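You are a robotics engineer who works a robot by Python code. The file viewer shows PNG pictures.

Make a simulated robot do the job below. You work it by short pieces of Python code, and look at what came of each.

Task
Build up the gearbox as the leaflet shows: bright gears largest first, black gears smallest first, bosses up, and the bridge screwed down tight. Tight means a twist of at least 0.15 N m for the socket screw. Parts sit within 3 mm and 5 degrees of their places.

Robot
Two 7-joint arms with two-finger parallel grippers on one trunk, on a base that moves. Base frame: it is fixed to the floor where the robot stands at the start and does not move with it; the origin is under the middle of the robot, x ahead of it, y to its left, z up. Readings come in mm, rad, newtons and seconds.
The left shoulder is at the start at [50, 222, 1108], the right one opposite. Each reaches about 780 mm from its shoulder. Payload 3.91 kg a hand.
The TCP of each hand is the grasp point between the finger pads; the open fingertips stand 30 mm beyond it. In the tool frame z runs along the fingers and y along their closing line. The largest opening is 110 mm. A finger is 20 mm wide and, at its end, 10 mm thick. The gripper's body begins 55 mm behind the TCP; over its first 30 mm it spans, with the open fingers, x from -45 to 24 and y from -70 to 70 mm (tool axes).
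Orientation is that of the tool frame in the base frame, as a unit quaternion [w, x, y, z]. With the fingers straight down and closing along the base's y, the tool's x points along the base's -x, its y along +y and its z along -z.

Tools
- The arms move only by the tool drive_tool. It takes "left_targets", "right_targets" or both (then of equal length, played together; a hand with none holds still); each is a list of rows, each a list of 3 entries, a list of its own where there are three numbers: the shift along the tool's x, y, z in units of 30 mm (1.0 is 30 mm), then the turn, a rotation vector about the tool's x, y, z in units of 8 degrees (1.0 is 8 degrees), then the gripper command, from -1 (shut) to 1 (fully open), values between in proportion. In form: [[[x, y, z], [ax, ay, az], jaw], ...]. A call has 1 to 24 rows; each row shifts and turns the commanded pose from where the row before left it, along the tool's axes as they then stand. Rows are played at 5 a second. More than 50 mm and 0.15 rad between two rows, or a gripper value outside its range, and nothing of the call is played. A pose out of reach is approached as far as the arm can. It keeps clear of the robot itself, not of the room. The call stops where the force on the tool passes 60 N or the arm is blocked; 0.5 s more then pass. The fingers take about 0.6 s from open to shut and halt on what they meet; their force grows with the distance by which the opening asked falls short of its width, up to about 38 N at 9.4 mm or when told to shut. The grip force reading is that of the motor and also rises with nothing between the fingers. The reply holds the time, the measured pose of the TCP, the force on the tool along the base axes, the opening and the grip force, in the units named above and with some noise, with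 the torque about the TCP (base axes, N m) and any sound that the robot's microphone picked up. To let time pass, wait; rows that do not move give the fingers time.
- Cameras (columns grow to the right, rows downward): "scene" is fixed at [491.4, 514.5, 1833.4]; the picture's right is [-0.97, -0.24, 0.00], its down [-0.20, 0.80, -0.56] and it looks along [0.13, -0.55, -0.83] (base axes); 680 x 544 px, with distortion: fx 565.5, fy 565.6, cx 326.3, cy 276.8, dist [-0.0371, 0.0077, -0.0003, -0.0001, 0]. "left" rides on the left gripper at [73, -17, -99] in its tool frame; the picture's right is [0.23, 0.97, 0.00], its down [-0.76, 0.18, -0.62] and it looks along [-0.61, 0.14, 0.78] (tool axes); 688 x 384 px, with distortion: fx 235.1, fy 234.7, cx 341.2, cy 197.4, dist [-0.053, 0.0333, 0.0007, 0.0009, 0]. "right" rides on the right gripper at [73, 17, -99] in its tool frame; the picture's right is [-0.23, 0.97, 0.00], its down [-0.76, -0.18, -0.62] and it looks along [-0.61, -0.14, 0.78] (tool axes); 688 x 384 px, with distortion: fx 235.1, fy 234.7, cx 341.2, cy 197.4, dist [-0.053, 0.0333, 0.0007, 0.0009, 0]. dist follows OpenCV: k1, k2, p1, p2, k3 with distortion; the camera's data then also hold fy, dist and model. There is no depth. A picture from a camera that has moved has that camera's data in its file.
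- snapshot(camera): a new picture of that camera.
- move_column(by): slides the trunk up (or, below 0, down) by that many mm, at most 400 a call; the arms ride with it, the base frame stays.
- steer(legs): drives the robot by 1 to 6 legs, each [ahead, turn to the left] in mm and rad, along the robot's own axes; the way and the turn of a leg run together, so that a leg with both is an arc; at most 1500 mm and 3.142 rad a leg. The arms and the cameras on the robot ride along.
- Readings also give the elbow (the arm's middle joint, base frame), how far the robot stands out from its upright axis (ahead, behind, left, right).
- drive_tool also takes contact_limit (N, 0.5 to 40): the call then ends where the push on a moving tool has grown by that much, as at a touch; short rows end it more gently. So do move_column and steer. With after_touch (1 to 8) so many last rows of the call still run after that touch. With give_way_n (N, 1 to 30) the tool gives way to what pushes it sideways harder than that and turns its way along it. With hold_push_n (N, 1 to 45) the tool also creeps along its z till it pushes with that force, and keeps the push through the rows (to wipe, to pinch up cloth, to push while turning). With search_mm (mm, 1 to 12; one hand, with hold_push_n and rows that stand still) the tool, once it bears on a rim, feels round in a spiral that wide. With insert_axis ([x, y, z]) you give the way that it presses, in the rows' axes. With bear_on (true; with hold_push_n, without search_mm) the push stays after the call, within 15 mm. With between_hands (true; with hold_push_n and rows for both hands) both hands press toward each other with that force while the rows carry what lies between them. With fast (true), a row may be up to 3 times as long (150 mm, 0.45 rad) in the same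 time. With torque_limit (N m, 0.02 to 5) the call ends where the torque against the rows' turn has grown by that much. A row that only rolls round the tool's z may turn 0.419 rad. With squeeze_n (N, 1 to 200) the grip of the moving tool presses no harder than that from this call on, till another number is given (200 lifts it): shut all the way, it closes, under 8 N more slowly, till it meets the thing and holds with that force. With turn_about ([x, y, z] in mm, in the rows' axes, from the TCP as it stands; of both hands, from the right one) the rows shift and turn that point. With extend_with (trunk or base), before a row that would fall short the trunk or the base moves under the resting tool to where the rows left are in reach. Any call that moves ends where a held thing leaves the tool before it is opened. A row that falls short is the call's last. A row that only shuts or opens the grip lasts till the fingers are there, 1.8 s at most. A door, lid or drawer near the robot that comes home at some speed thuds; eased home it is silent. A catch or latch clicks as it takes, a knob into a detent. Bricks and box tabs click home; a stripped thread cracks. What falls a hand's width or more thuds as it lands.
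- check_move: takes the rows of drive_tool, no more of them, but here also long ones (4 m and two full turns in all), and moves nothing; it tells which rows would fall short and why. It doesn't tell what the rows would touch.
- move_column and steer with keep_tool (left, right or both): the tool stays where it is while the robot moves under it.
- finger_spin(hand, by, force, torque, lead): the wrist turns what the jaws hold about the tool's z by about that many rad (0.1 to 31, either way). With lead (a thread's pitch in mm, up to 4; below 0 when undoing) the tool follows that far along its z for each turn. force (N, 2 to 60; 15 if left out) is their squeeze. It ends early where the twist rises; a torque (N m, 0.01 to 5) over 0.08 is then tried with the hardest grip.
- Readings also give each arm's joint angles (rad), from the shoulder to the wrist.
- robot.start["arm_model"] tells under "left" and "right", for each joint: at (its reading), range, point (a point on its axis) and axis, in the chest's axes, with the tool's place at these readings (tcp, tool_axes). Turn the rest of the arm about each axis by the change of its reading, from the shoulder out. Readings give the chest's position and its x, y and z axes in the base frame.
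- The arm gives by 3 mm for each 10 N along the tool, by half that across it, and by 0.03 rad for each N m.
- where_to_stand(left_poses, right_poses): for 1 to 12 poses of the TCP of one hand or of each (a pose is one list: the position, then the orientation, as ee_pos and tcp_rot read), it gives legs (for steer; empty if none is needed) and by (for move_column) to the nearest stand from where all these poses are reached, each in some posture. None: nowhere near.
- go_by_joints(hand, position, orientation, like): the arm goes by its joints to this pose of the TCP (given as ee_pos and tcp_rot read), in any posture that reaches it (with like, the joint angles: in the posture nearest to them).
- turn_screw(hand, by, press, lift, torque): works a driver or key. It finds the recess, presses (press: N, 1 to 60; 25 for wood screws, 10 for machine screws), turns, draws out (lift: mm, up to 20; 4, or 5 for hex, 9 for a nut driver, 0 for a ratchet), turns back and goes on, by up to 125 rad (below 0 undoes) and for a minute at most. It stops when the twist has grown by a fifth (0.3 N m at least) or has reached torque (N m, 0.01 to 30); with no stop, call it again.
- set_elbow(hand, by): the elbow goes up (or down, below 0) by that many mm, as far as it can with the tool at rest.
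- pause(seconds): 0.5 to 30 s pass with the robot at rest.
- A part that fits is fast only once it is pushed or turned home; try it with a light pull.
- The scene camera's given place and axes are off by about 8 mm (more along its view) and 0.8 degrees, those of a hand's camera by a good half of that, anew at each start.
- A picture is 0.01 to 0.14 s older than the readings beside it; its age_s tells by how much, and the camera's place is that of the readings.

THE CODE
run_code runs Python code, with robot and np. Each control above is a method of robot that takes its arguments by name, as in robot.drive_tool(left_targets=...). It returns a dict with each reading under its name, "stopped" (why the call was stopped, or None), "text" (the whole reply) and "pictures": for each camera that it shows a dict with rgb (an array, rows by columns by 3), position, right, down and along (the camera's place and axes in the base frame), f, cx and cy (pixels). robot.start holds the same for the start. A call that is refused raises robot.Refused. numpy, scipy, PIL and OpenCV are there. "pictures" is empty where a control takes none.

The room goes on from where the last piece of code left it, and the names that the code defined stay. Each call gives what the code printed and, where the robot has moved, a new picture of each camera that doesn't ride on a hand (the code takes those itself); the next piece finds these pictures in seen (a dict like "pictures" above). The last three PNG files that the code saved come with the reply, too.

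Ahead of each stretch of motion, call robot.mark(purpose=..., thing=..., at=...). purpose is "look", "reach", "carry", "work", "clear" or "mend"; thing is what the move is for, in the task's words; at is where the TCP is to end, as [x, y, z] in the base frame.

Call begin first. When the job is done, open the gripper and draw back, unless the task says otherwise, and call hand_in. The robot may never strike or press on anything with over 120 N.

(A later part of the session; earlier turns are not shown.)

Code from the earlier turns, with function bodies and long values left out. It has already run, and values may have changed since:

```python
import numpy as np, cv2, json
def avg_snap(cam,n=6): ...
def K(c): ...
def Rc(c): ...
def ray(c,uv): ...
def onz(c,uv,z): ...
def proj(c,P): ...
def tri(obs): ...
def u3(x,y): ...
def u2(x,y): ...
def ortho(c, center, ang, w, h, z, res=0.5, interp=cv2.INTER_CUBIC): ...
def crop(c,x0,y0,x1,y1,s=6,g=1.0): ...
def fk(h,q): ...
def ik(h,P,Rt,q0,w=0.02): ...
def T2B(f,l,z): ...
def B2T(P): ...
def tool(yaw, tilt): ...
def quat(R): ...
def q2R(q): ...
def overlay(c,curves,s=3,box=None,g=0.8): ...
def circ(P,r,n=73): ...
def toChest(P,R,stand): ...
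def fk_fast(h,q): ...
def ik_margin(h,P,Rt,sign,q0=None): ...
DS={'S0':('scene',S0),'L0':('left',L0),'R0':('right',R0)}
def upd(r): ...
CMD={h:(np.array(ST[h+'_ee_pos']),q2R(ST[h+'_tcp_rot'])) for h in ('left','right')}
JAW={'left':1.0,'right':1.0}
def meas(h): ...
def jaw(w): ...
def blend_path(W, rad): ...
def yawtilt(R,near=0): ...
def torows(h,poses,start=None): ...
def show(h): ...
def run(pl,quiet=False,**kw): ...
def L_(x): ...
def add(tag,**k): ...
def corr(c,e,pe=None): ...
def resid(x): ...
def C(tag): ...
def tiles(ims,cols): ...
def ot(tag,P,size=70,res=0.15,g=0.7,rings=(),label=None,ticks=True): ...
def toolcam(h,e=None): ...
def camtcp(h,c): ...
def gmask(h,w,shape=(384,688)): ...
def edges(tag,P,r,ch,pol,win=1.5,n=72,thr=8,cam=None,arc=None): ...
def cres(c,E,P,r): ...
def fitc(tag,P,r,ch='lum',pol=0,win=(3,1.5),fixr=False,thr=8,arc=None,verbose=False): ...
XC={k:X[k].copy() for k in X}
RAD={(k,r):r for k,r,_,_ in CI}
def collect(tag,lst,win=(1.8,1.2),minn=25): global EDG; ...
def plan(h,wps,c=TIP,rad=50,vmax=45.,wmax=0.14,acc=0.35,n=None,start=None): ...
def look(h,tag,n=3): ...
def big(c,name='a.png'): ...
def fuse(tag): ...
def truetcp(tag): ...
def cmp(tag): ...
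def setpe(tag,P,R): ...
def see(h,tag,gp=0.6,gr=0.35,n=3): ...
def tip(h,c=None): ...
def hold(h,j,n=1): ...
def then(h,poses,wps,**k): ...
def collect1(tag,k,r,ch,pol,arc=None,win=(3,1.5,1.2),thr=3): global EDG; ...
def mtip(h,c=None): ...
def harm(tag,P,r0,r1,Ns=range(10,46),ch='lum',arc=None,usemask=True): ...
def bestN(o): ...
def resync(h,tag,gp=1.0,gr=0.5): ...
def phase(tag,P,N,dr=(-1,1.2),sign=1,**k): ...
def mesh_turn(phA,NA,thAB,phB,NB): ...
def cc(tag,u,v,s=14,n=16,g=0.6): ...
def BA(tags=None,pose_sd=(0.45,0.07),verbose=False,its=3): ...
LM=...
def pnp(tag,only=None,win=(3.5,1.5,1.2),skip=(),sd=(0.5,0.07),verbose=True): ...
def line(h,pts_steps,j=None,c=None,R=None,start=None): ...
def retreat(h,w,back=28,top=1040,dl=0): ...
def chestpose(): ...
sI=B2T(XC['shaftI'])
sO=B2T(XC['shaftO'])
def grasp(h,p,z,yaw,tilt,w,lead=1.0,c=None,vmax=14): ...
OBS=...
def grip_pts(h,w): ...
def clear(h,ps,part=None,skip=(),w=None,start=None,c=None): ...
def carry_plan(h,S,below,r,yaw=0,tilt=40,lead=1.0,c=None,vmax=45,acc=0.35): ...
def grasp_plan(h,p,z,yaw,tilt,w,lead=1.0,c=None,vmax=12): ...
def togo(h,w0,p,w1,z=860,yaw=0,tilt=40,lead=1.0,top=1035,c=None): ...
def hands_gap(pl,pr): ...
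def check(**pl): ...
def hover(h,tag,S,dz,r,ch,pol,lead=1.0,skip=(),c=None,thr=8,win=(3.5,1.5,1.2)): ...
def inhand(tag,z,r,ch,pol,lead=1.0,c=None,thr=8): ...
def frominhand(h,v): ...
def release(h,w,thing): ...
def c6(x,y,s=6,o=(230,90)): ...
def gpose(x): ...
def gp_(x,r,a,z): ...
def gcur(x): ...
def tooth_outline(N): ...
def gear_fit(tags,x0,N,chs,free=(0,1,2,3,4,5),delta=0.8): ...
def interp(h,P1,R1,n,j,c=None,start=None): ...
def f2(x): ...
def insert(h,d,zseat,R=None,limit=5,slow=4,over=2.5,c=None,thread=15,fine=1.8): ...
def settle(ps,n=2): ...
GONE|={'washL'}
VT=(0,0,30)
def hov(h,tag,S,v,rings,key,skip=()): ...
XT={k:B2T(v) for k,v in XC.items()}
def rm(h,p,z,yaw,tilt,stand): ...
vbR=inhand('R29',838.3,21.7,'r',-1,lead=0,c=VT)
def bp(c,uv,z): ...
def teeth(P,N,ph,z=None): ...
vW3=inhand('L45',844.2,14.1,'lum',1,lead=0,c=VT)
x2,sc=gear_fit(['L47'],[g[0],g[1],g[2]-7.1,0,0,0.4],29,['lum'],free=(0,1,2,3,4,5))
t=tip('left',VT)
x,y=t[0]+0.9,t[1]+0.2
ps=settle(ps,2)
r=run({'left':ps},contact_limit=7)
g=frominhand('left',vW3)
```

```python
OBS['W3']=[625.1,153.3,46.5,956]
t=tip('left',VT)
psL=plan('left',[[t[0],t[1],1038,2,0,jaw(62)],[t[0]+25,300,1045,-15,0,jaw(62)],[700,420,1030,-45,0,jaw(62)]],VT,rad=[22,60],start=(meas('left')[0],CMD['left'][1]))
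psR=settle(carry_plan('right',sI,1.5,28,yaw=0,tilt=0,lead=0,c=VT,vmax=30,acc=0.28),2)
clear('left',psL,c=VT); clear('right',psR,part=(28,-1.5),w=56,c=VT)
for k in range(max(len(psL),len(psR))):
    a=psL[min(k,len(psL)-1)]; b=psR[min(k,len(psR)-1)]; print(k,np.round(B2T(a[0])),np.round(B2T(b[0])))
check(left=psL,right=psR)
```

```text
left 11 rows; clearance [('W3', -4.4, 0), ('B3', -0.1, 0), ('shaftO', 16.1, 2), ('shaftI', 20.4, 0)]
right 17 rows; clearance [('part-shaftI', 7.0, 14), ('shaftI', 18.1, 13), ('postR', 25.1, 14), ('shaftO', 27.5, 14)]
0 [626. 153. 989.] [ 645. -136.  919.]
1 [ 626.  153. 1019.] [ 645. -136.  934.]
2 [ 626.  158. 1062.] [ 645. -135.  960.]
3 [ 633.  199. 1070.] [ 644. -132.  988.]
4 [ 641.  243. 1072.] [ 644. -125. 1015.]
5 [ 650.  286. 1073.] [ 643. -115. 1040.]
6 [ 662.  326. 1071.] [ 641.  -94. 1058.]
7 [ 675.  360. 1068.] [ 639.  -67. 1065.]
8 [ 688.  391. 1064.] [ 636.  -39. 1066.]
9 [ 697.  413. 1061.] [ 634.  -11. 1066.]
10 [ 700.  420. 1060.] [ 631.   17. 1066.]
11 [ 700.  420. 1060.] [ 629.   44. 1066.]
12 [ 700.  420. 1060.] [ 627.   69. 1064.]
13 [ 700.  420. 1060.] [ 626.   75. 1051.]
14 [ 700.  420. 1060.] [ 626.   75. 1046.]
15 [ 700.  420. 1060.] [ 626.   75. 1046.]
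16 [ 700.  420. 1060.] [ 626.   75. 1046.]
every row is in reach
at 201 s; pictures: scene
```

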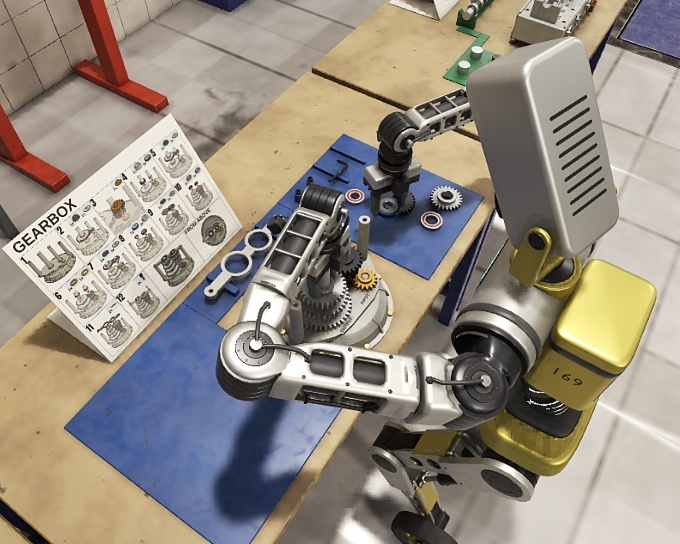

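```python
release('left',62,'third bright gear')
t=tip('left',VT)
psL=plan('left',[[t[0],t[1],1038,2,0,jaw(62)],[t[0]+25,300,1045,-15,0,jaw(62)],[700,420,1030,-45,0,jaw(62)]],VT,rad=[22,60])
robot.mark(purpose='carry',thing='small-bore blue collar',at=L_(T2B(sI[0],sI[1],986.5)))
r=run({'left':psL,'right':psR})
if not r['stopped']:
    d,G=hov('right','R32',sI,vbR,[21.9,28],'blueR')
    f=fitc('R32',G,21.9,'r',-1,win=(3,1.5,1.2)); print(f and (B2T(f[0]),f[1:]))
```

```text
left t 205.7 tcpT [ 702.33  419.94 1057.2 ] yt [-45.09   0.28] err [ 2.33 -0.06 -2.8 ] [-0.36 -0.04 -0.09] F [ 0.9  -0.42 -1.2 ] w 62.2 g 0.1 q [ 1.88  1.08 -1.54  1.54 -1.42  1.87 -0.3 ]
right t 205.7 tcpT [ 626.12   76.14 1044.9 ] yt [-0.28 -0.07] err [ 0.03  0.91 -0.8 ] [-0.25  0.07 -0.28] F [ 0.38 -0.18 -2.7 ] w 55.5 g 30.1 q [ 1.86  0.2  -1.49  1.65 -1.27  1.69  1.49]
R32 cam-cmd [-0.27 -0.79 -0.67] [-0.17  0.06 -0.26] read-cmd [ 0.03  0.91 -0.8 ]
pnp [ 1.   -0.53  0.55] [ 0.04  0.1  -0.16] postL[-0.1  0.2] postL[ 0.4 -0.5] shaftO[-0.3  0.3] redL[ 0.1 -0. ] redL[ 0.1 -0.1] W4[0.2 0.2]
part [ 626.19   74.83 1028.46] move [-0.1  0.4]
(array([ 625.9 ,   74.85, 1028.46]), (np.float64(21.7395460775797), 67, np.float64(0.1999793454257443)))
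at 206 s; pictures: scene, a.png
```

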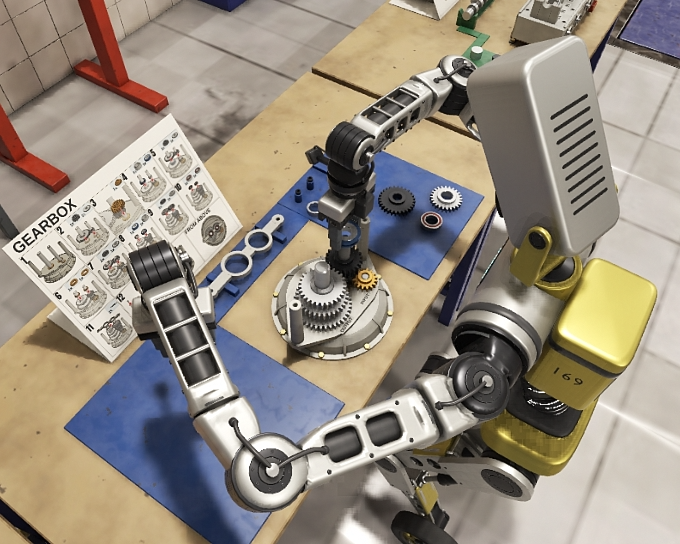

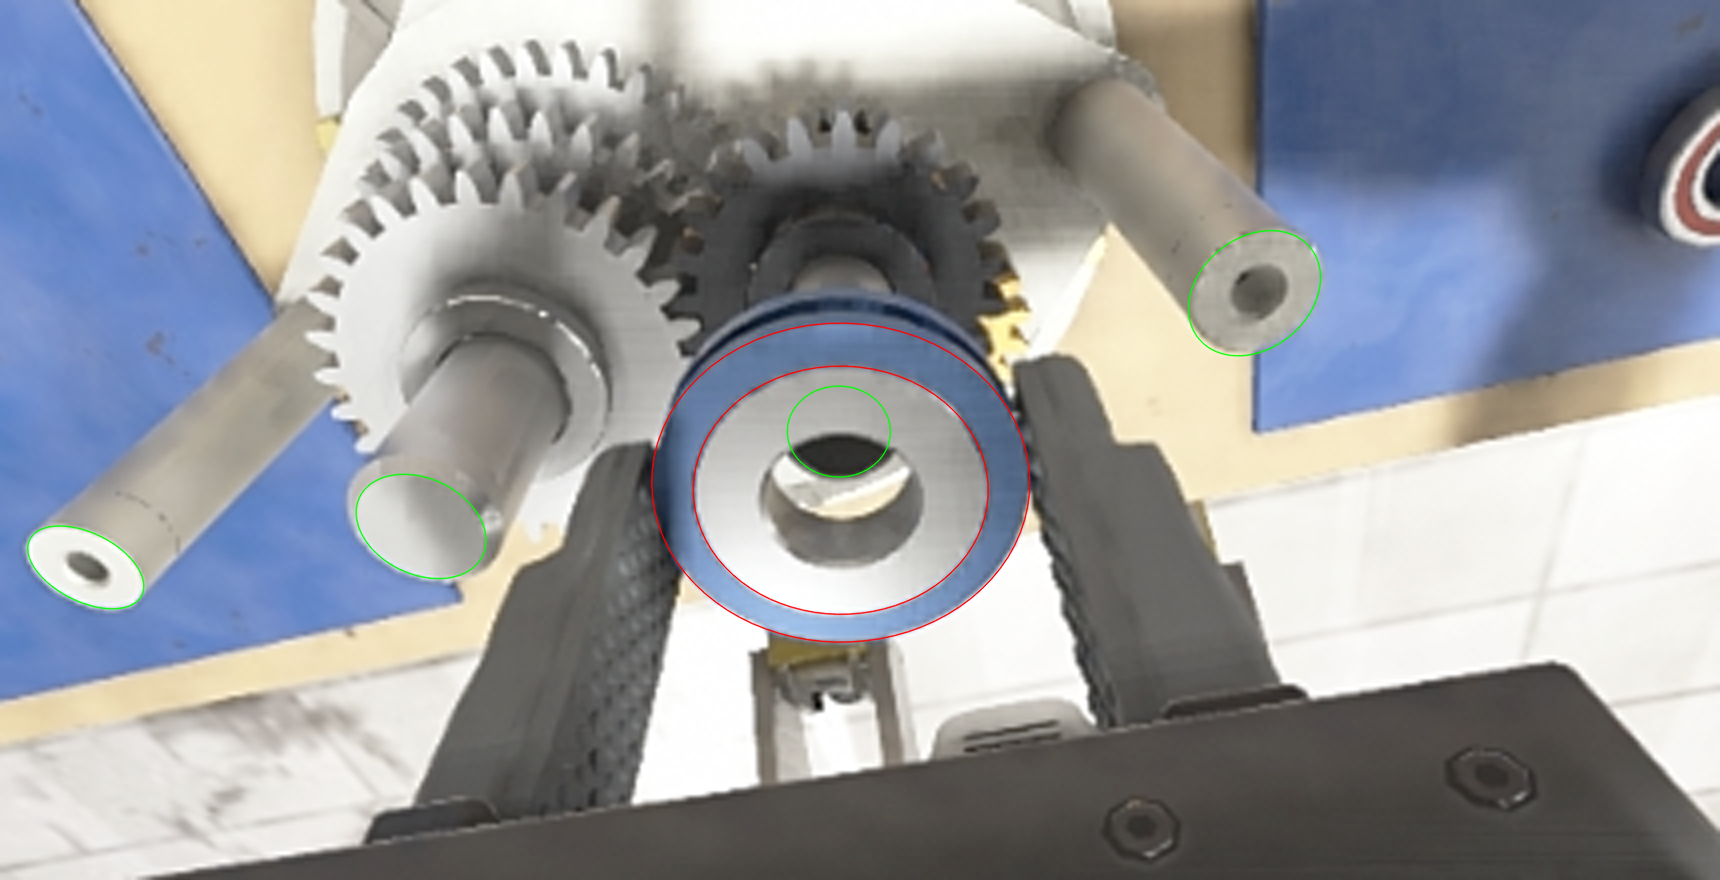

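```python
r=insert('right',d,956.5,c=VT,thread=15,limit=6)
see('right','R33',gp=0.8); pnp('R33')
g=frominhand('right',vbR); print(g,tip('right',VT))
overlay(C('R33'),[(circ(T2B(*g),21.9),(255,0,0))],4,(130,20,560,270),.7).save('a.png')
```

```text
STOPPED: stopped in row 17 (right hand): the force on the tool changed by as much as was asked; the commanded pose now lies on the row's line, as far along as the tool got
right t 210.6 tcpT [627.32  76.36 986.3 ] yt [0.08 0.04] err [0. 0. 0.] [0. 0. 0.] F [-0.76  0.04 -3.4 ] w 55.5 g 30.1 q [ 1.76  0.21 -1.56  1.72 -1.38  1.59  1.5 ]
tip [627.34  76.24 956.3 ] wanted 956.5 meanF [-0.16, -1.57, 4.01] tq [-0.03, 0.0, -0.01]
R33 cam-cmd [-0.88 -0.84 -0.38] [0.05 0.1  0.01] read-cmd [0. 0. 0.]
pnp [-0.05 -0.41  0.13] [0.05 0.   0.03] shaftO[ 0.2 -0. ] shaftI[-0.  0.] redL[-0.  0.] redL[ 0. -0.]
[626.24  75.5  968.98] [626.87  75.57 956.32]
at 211 s; pictures: scene, a.png
```

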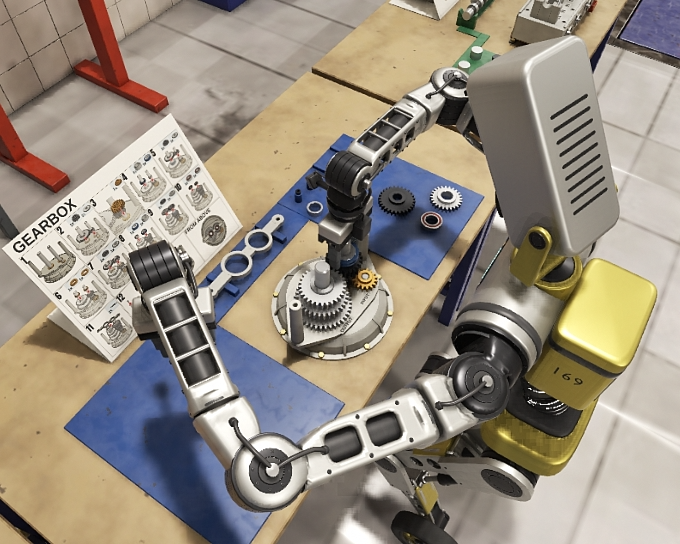

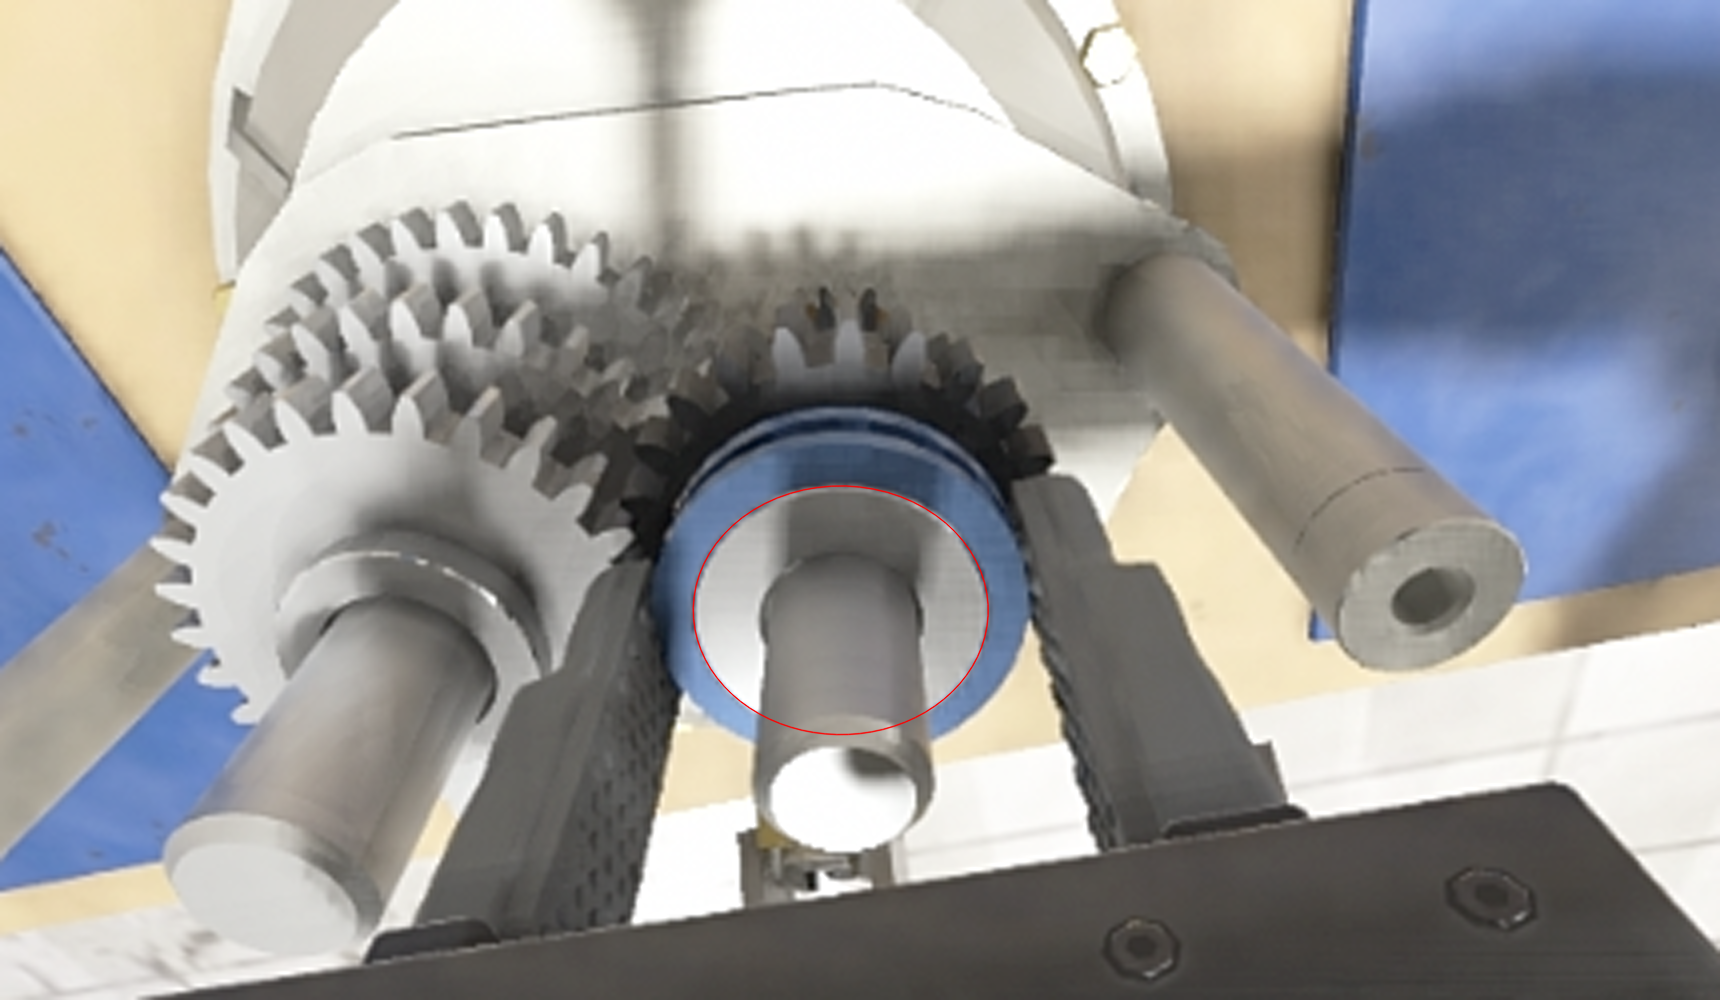

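```python
OBS['blueR']=[626.1,75.2,28,969]
print([l for l in LM], RAD)
release('right',68,'small-bore blue collar')
p=XT['sleeveA']; t=tip('right',VT)
ps=plan('right',[[t[0],t[1],1035,0,0,jaw(68)],[720,-30,1030,0,0,jaw(56)],[p[0],p[1],930,0,0,jaw(56)],[p[0],p[1],862,0,0,jaw(56)]],VT,rad=[22,60,40])
clear('right',ps,c=VT)
if check(right=ps):
    robot.mark(purpose='reach',thing='large steel sleeve',at=L_(T2B(p[0],p[1],855.4)))
    r=run({'right':ps})
    see('right','R34'); pnp('R34'); big(DS['R34'][1])
```

```text
[('postL', 11, 'r', -1, None), ('postR', 11, 'r', -1, None), ('postL', 3.5, 'lum', 1, None), ('postR', 3.5, 'lum', 1, None), ('shaftO', 12, 'lum', -1, None), ('shaftI', 9, 'lum', -1, None), ('brL', 3.8, 'lum', 1, None), ('brR', 3.8, 'lum', 1, None), ('redS', 19.4, 'red', 1, None), ('redS', 15, 'red', -1, None), ('redL', 22, 'red', 1, None), ('redL', 17.5, 'red', -1, None), ('washR', 19.7, 'yel', -1, None), ('washL', 22.3, 'yel', -1, None), ('sleeveA', 19.3, 'r', -1, None), ('W2', 14, 'r', 1, None), ('W3', 14, 'r', 1, None), ('W4', 14, 'r', 1, None), ('blueL', 22, 'r', -1, None), ('blueR', 21, 'r', -1, None)] {('redL', 22): np.float64(22.001721765313732), ('redL', 17.5): np.float64(17.69165093831234), ('redS', 19.4): np.float64(19.052663147997865), ('redS', 15): np.float64(14.832961998354826), ('blueL', 22): np.float64(22.183909052845898), ('blueR', 21): np.float64(21.668472243679275), ('washL', 22.3): np.float64(22.167746291464137), ('washR', 19.7): np.float64(19.105100957315422), ('sleeveA', 19.3): np.float64(19.14051327650968), ('sleeveB', 16.5): np.float64(15.946746628318323), ('W1', 14): np.float64(14.321013544377584), ('W2', 14): np.float64(13.979755952272361), ('W3', 14): np.float64(14.086578872664331), ('W4', 14): np.float64(14.159388085247025), ('blueL',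 14): np.float64(14.071452960322354), ('blueR', 11.5): np.float64(11.012956014280215), ('redS', 11.5): np.float64(11.084065373369747), ('redL', 14): np.float64(14.463555715492134), ('washL', 14): np.float64(13.99940001357328), ('washR', 11.5): np.float64(11.049019837435564), ('postL', 3.5): np.float64(3.9646954912422405), ('postR', 3.5): np.float64(3.9935378897346996), ('brL', 3.8): np.float64(4.186671601253566), ('brR', 3.8): np.float64(4.100814085727429), ('B1', 17): np.float64(16.817803821221222), ('B1', 11.7): np.float64(12.547704072925722), ('postL', 11): np.float64(11.031337236456132), ('postR', 11): np.float64(10.894747515523058), ('shaftO', 12): np.float64(11.598298540020101), ('shaftI', 9): np.float64(8.570919218015387), ('seatO', 22.4): np.float64(22.41306763564787), ('seatI', 19.3): np.float64(19.09134144900663), ('idler', 8.3): np.float64(8.12391173389807), ('stub', 5.8): np.float64(5.845855496942671)}
right 12 rows; clearance [('W3', 3.3, 0), ('B3', 3.4, 0), ('blueR', 6.9, 0), ('shaftI', 13.2, 2)]
every row is in reach
right t 214.0 tcpT [805.25 -80.65 892.4 ] yt [0.19 0.04] err [-1.29  0.92  0.4 ] [-0.23 -0.04  0.19] F [ 1.2  -0.09 -1.1 ] w 56.4 g 0.1 q [ 1.55  0.39 -1.63  1.14 -1.57  1.5   0.74]
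R34 cam-cmd [-1.89 -0.55  0.08] [-0.21 -0.05  0.24] read-cmd [-1.29  0.92  0.4 ]
pnp [-0.01  0.24 -0.68] [-0.07 -0.04  0.12] brR[0. 0.] redS[-0.3 -0. ] redS[-0.1  0.2] sleeveA[ 0.  -0.1]
at 214 s; pictures: scene, a.png
```

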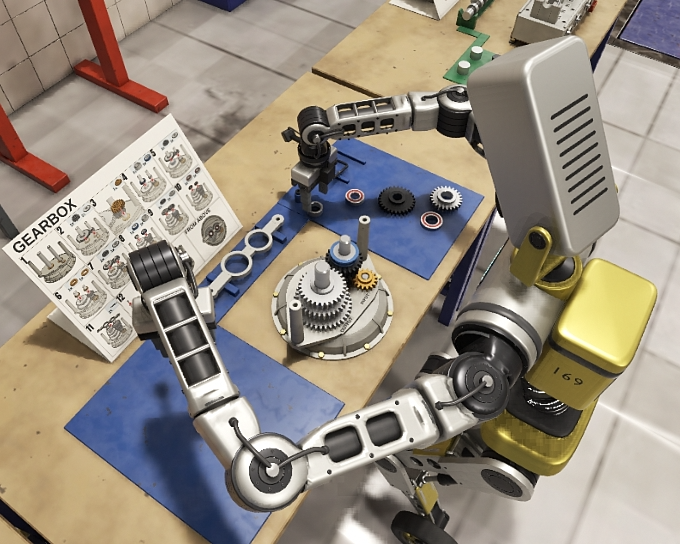

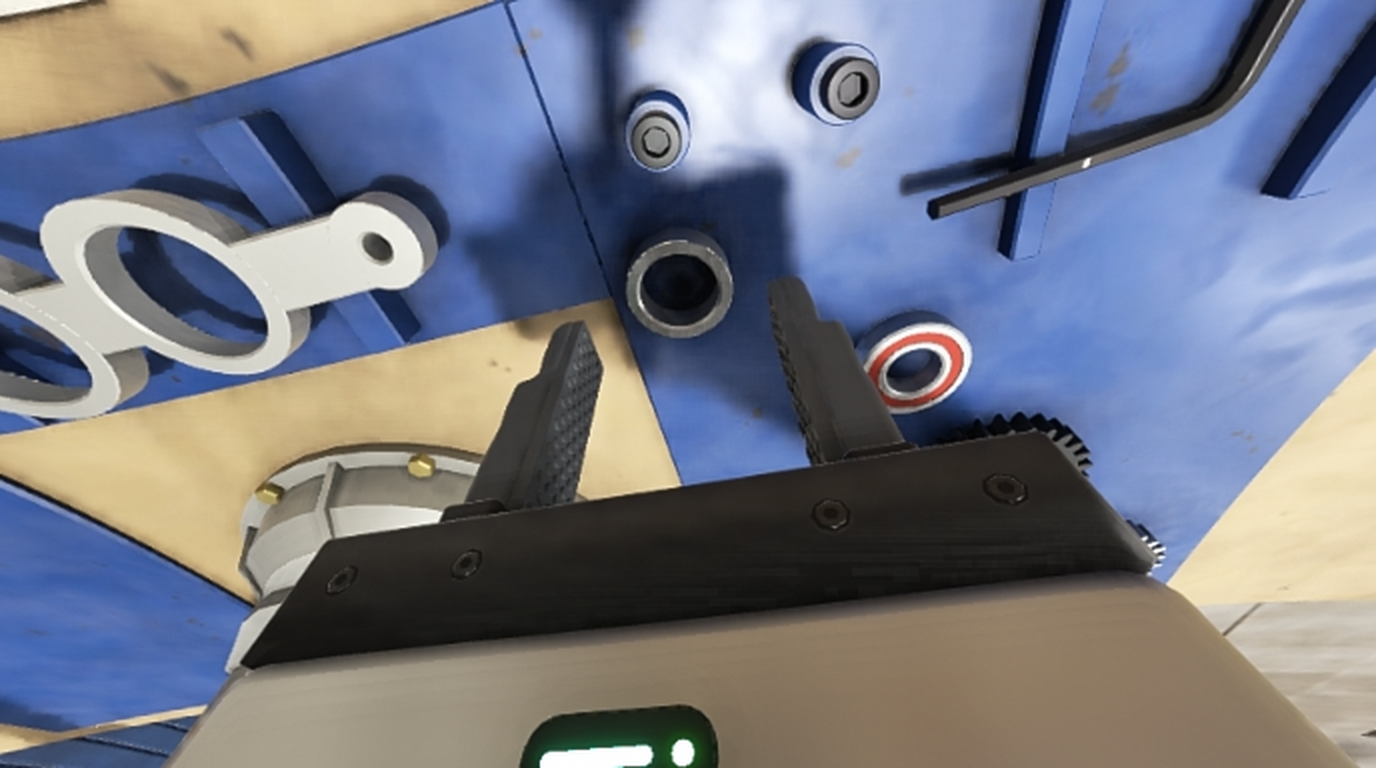

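```python
f=fitc('R34',XC['sleeveA'],19.1,'r',-1,win=(3,1.5,1.2)); p=B2T(f[0]); print(p,f[1:])
ps=grasp_plan('right',p,825.6,0,0,56,lead=0,c=VT,vmax=12)
r=run({'right':ps})
see('right','R35'); pnp('R35',skip=('sleeveA',))
vsA=inhand('R35',837.8,19.1,'r',-1,lead=0,c=VT); print(vsA,tip('right',VT))
g=frominhand('right',vsA)
overlay(C('R35'),[(circ(T2B(*g),19.1),(255,0,0)),(circ(T2B(*g),14.1),(0,255,0))],4,(130,0,560,250),.7).save('a.png')
```

```text
[806.56 -81.66 837.9 ] (np.float64(19.05321291863127), 72, np.float64(0.10170434270711258))
right t 216.2 tcpT [806.47 -79.04 855.4 ] yt [-0.39 -0.15] err [-0.09  2.62 -0.2 ] [ 0.21  0.15 -0.39] F [0.79 0.18 0.8 ] w 37.0 g 18.0 q [ 1.48  0.38 -1.64  1.1  -1.59  1.44  0.73]
R35 cam-cmd [-1.83 -0.63  0.61] [ 0.19  0.28 -0.19] read-cmd [-0.09  2.62 -0.2 ]
pnp [ 1.25  0.26 -0.11] [ 0.1  -0.04 -0.1 ] brR[-0.1 -0.1] redS[-0.5  0. ] redS[0. 0.]
in hand [-0.78 -0.11 12.15] [18.98 42.    0.11]
[-0.8   0.08 17.85] [807.23 -80.4  825.65]
at 216 s; pictures: scene, a.png
```

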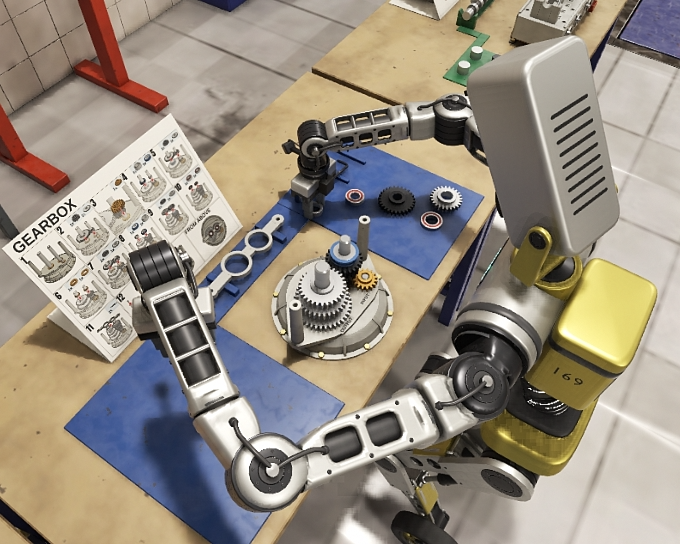

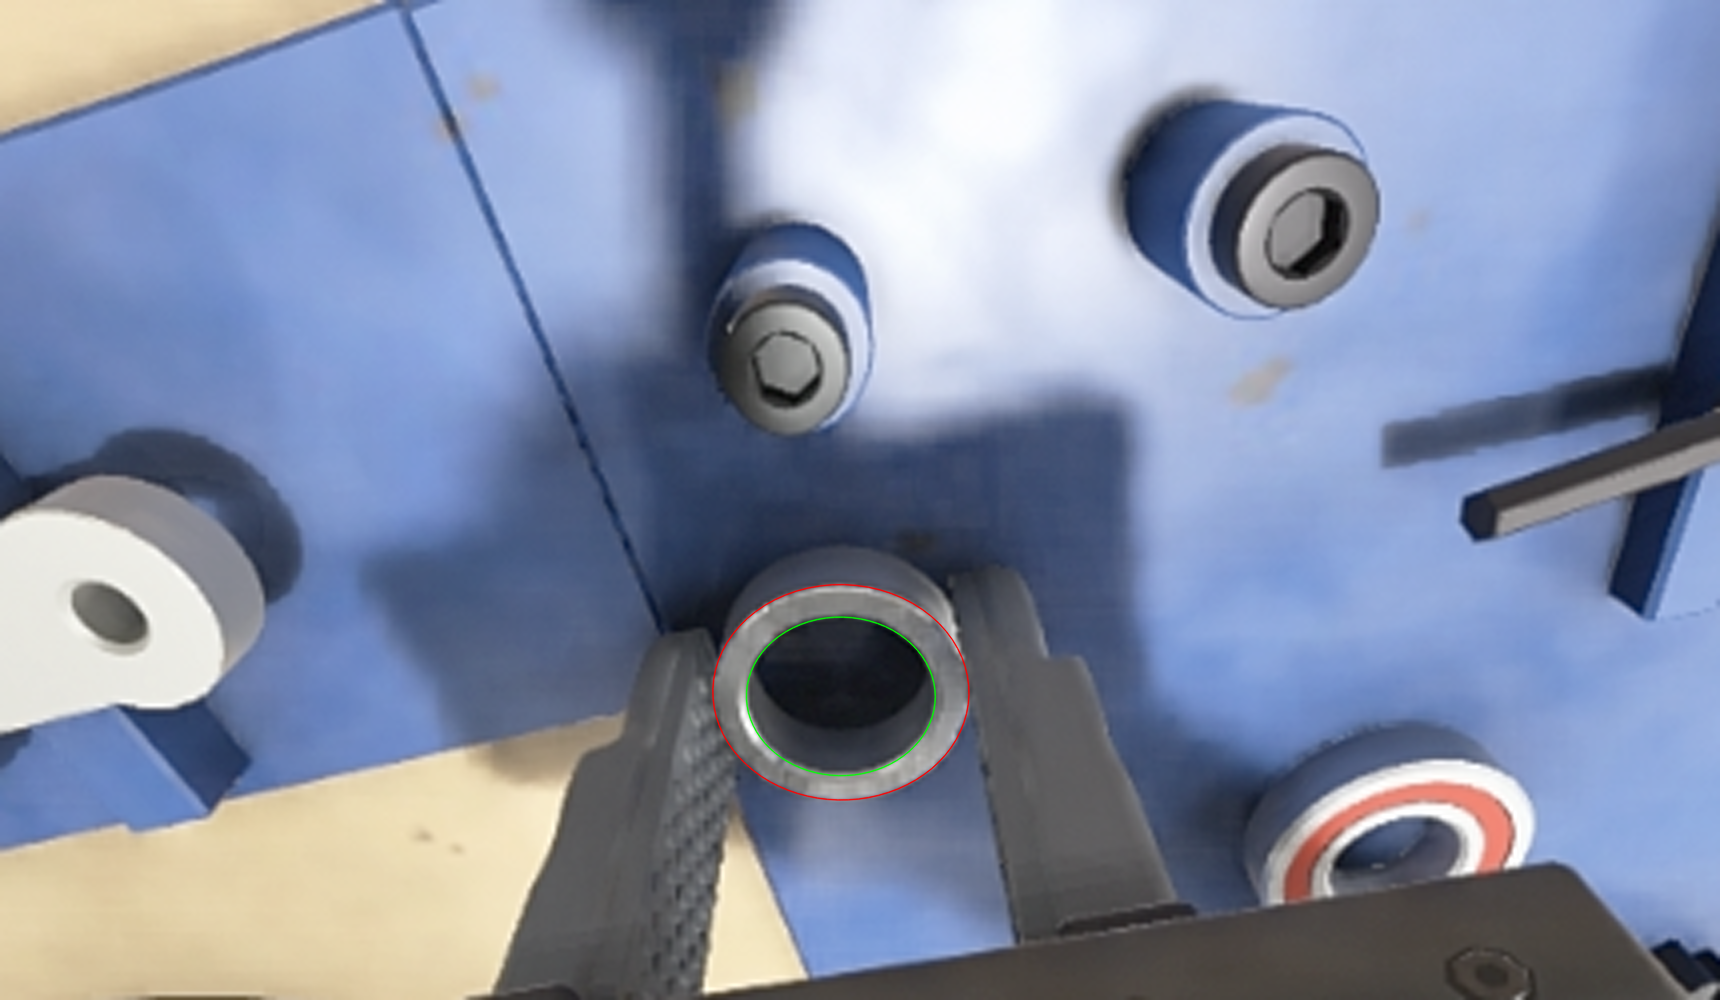

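```python
r=run({'right':hold('right',-1.,2)})
```

```text
right t 216.7 tcpT [806.43 -78.94 855.4 ] yt [-0.39 -0.15] err [-0.83  1.55 -0.25] [ 0.03  0.08 -0.18] F [-0.56  0.65 -0.1 ] w 36.8 g 30.2 q [ 1.48  0.38 -1.64  1.1  -1.59  1.44  0.73]
at 217 s; pictures: scene
```

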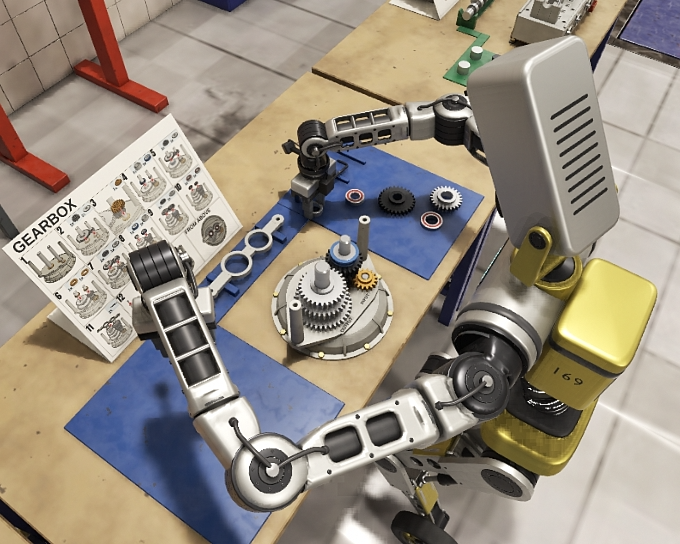

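```python
see('right','R36'); pnp('R36',skip=('sleeveA',))
vsA=inhand('R36',837.8,19.1,'r',-1,lead=0,c=VT); print(vsA,tip('right',VT))
GONE.add('sleeveA') if isinstance(GONE,set) else GONE.append('sleeveA')
_gp=grasp_plan
def grasp_plan2(h,p,z,yaw,w,vmax=12):
    ps=_gp(h,p,z,yaw,0,w,lead=0,c=VT,vmax=vmax); return ps+[ps[-1]]
t=tip('right',VT); S=sO+[0.6+0.5,0,0]
ps=settle(plan('right',[[t[0],t[1],890,0,0,-1],[745,-5,1034,0,0,-1],[S[0],S[1],1037,0,0,-1],[S[0],S[1],1015.8,0,0,-1]],VT,rad=[30,60,16],vmax=36,acc=0.28),2)
clear('right',ps,part=(19.1,-1.7),w=37,c=VT); hands_gap(hold('left',JAW['left']),ps)
if check(right=ps):
    robot.mark(purpose='carry',thing='large steel sleeve',at=L_(T2B(sO[0],sO[1],986.3)))
    r=run({'right':ps})
    if not r['stopped']:
        d,G=hov('right','R37',sO,vsA,[19.1,14.1],'sleeveA')
        f=fitc('R37',G,14.1,'lum',0,win=(2,1.5,1.2)); print(f and (B2T(f[0]),f[1:]))
```

```text
R36 cam-cmd [-2.54 -1.77  0.57] [0.03 0.21 0.02] read-cmd [-0.83  1.55 -0.25]
pnp [ 0.96 -0.06 -0.05] [ 0.04 -0.04  0.  ] brR[-0.  -0.1] redS[-0.6  0. ] redS[-0.   0.1]
in hand [-0.8  -0.15 12.12] [19.  42.   0.1]
[-0.82  0.11 17.89] [807.21 -80.42 825.68]
right 17 rows; clearance [('part-shaftO', 6.9, 14), ('shaftO', 8.6, 14), ('part-shaftI', 26.7, 10), ('shaftI', 28.6, 10)]
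hands gap (153, 16)
every row is in reach
right t 220.5 tcpT [ 625.9   152.47 1045.4 ] yt [0.19 0.  ] err [-0.26 -0.83 -0.4 ] [0.   0.   0.19] F [-0.17  0.47 -1.1 ] w 36.8 g 29.3 q [ 1.86 -0.05 -1.48  1.4  -1.29  1.69  1.48]
R37 cam-cmd [-1.26  0.03  0.61] [0.1  0.06 0.36] read-cmd [-0.26 -0.83 -0.4 ]
pnp [ 0.56 -0.14 -0.02] [ 0.04 -0.01  0.22] postL[-0.2  0.4] postR[-0.1 -0. ] postL[ 0.2 -0.3] redL[ 0.1 -0.1] redL[0.  0.1]
part [ 625.22  152.54 1027.99] move [-0.16  0.76]
(array([ 624.68,  152.54, 1027.99]), (np.float64(14.969661737365408), 60, np.float64(0.15018848442415028)))
at 221 s; pictures: scene, a.png
```

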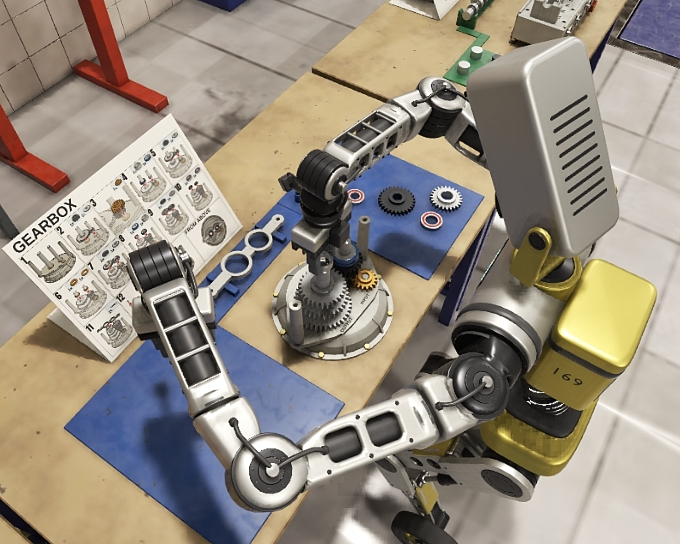

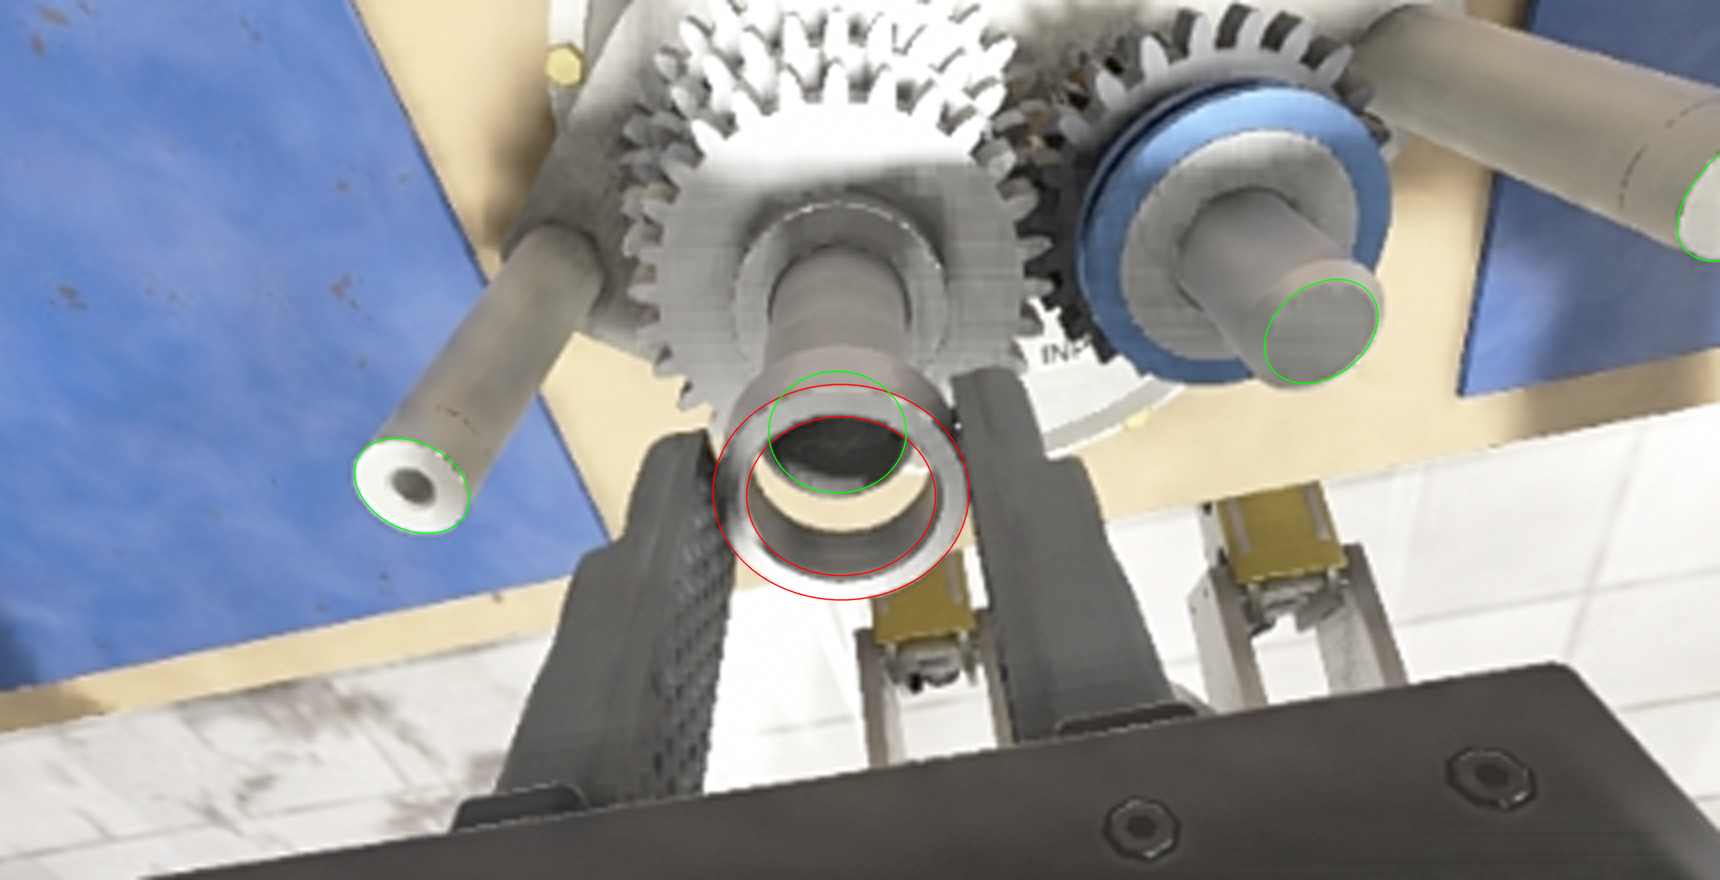

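```python
r=insert('right',[0.2,0.7],956.3,c=VT,thread=15,limit=6)
see('right','R38',gp=0.8); pnp('R38')
g=frominhand('right',vsA); print(g,tip('right',VT))
overlay(C('R38'),[(circ(T2B(*g),19.1),(255,0,0))],4,(130,20,560,270),.7).save('a.png')
```

```text
STOPPED: stopped in row 16 (right hand): the force on the tool changed by as much as was asked; the commanded pose now lies on the row's line, as far along as the tool got
right t 225.3 tcpT [626.73 153.41 986.  ] yt [ 0.19 -0.02] err [0. 0. 0.] [0. 0. 0.] F [-0.86 -0.85 -0.1 ] w 36.8 g 29.3 q [ 1.77 -0.04 -1.56  1.46 -1.38  1.59  1.51]
tip [626.72 153.46 956.  ] wanted 956.3 meanF None tq [0.02, 0.0, 0.02]
R38 cam-cmd [-1.77 -1.59  1.22] [-0.12  0.08  0.07] read-cmd [0. 0. 0.]
pnp [0.6  0.31 0.52] [ 0.2  -0.03  0.17] postL[-0.2  0.2] postL[ 0.5 -0.4] shaftO[-0.2  0.1]
[625.67 153.19 969.23] [626.47 153.36 957.12]
at 225 s; pictures: scene, a.png
```

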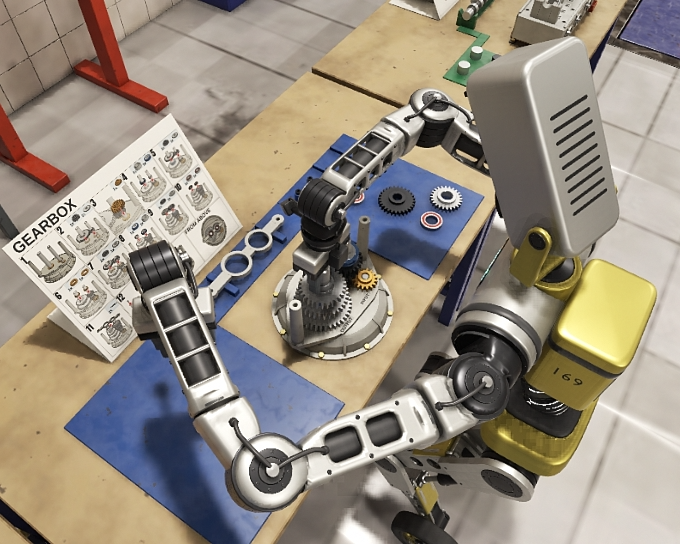

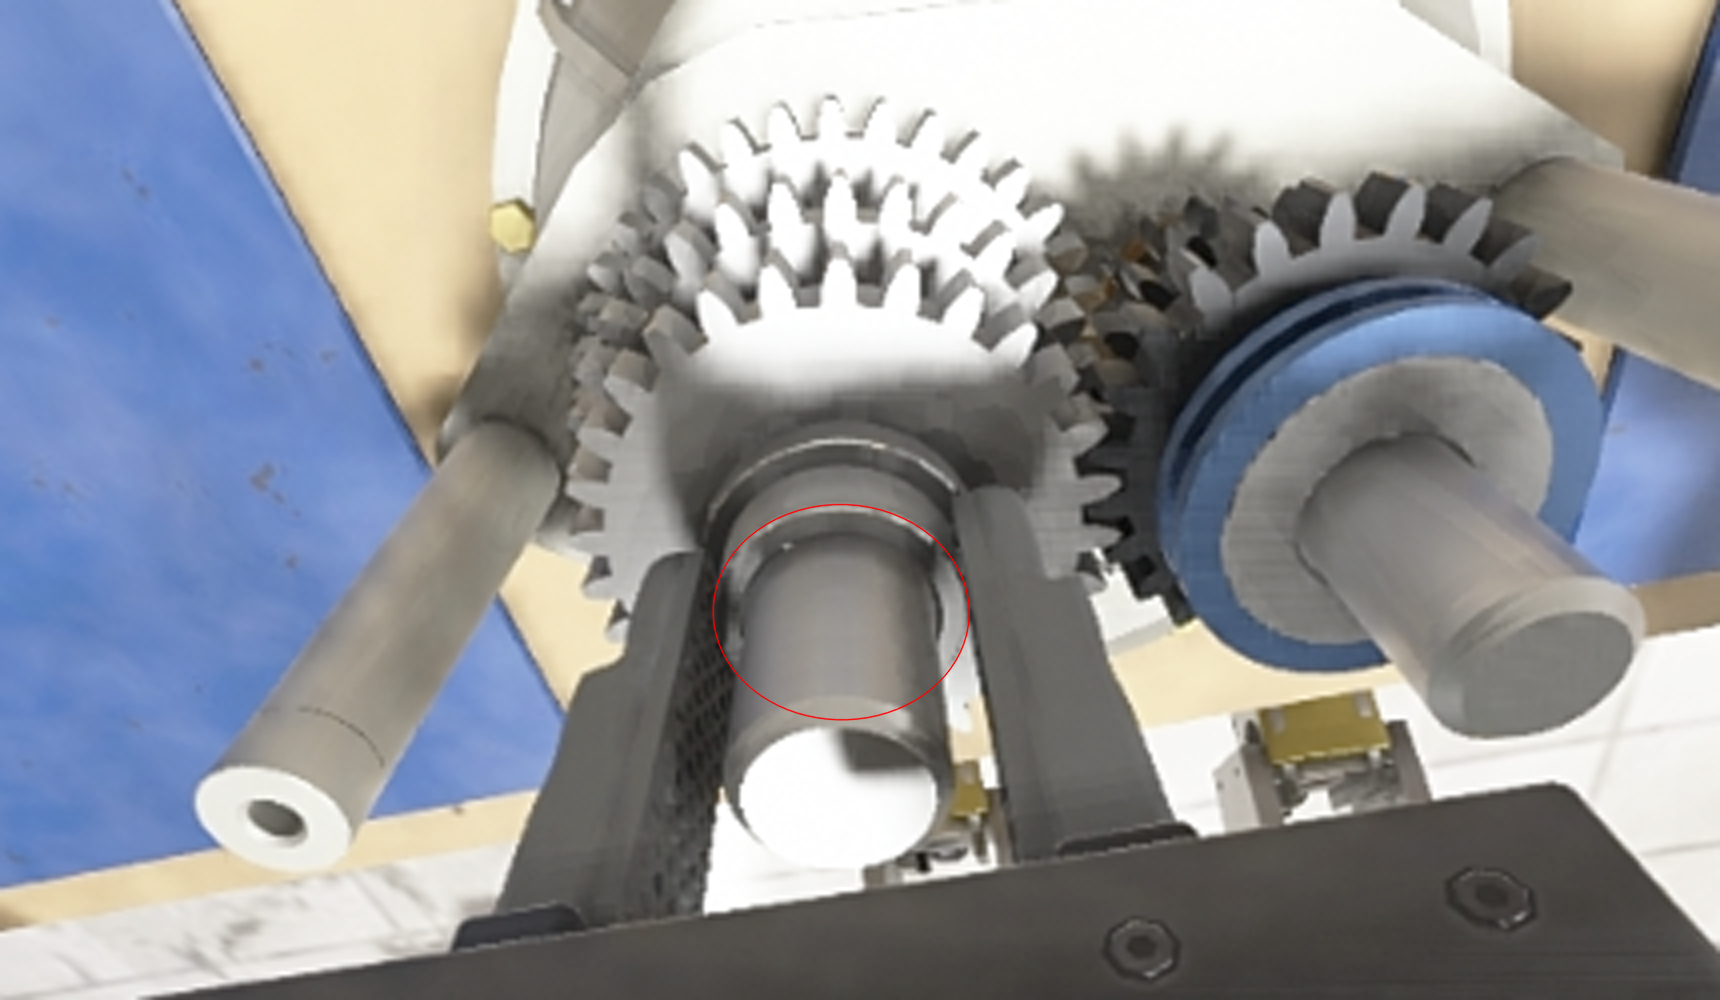

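```python
OBS['sleeveA']=[625.1,153.3,19.1,969]
release('right',54,'large steel sleeve')
p=XT['B4']; t=tip('right',VT)
ps=plan('right',[[t[0],t[1],1036,0,0,jaw(54)],[645,-85,1036,0,0,jaw(60)],[p[0],p[1],945,0,0,jaw(60)],[p[0],p[1],872,0,0,jaw(60)]],VT,rad=[22,60,40])
clear('right',ps,c=VT)
if check(right=ps):
    robot.mark(purpose='reach',thing='largest black gear',at=L_(T2B(p[0],p[1],868)))
    r=run({'right':ps})
    see('right','R39'); pnp('R39'); big(DS['R39'][1])
    f=fitc('R39',np.r_[XC['B4'][:2],844.2],11.2,'lum',0,win=(4,2,1.2)); print(B2T(f[0]),f[1:])
    f2=fitc('R39',np.r_[f[0][:2],844.2],20,'lum',0,win=(2,1.2)); print(f2 and (B2T(f2[0]),f2[1:]))
    print(gear_fit(['R39'],np.r_[B2T(f[0])[:2],837.1,0,0,phase('R39',np.r_[f[0][:2],837.1],28)[0]],28,['lum'],free=(0,1,5)),phase('R39',np.r_[f[0][:2],837.1],28))
```

```text
right 15 rows; clearance [('W3', 4.0, 0), ('B3', 4.7, 0), ('sleeveA', 9.2, 1), ('shaftO', 13.2, 2)]
every row is in reach
right t 229.4 tcpT [ 658.49 -216.01  901.3 ] yt [-0.28  0.04] err [-1.35  0.07 -0.7 ] [-0.23 -0.04 -0.28] F [ 0.87 -0.64 -0.4 ] w 60.0 g 0.0 q [ 1.56  1.09 -1.61  1.94 -1.6   1.52  0.86]
R39 cam-cmd [-3.01 -1.15  1.16] [-0.2  -0.07 -0.12] read-cmd [-1.35  0.07 -0.7 ]
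pnp [0.03 0.27 0.26] [-0.06 -0.   -0.14] redS[-0.1  0.1] redS[-0. -0.] redL[-0.  0.] redL[ 0.2 -0.2]
[ 660.43 -215.43  844.2 ] (np.float64(11.117652821163547), 56, np.float64(0.08785289189277981))
(array([ 660.12, -215.52,  844.2 ]), (np.float64(20.027702155749566), 47, np.float64(0.12176835379438641)))
(array([ 660.46, -213.74,  837.1 ,    0.  ,    0.  ,   -1.17]), np.float64(0.23)) (np.float64(-1.3218649940562481), np.float64(5.361931559312633))
at 229 s; pictures: scene, a.png
```

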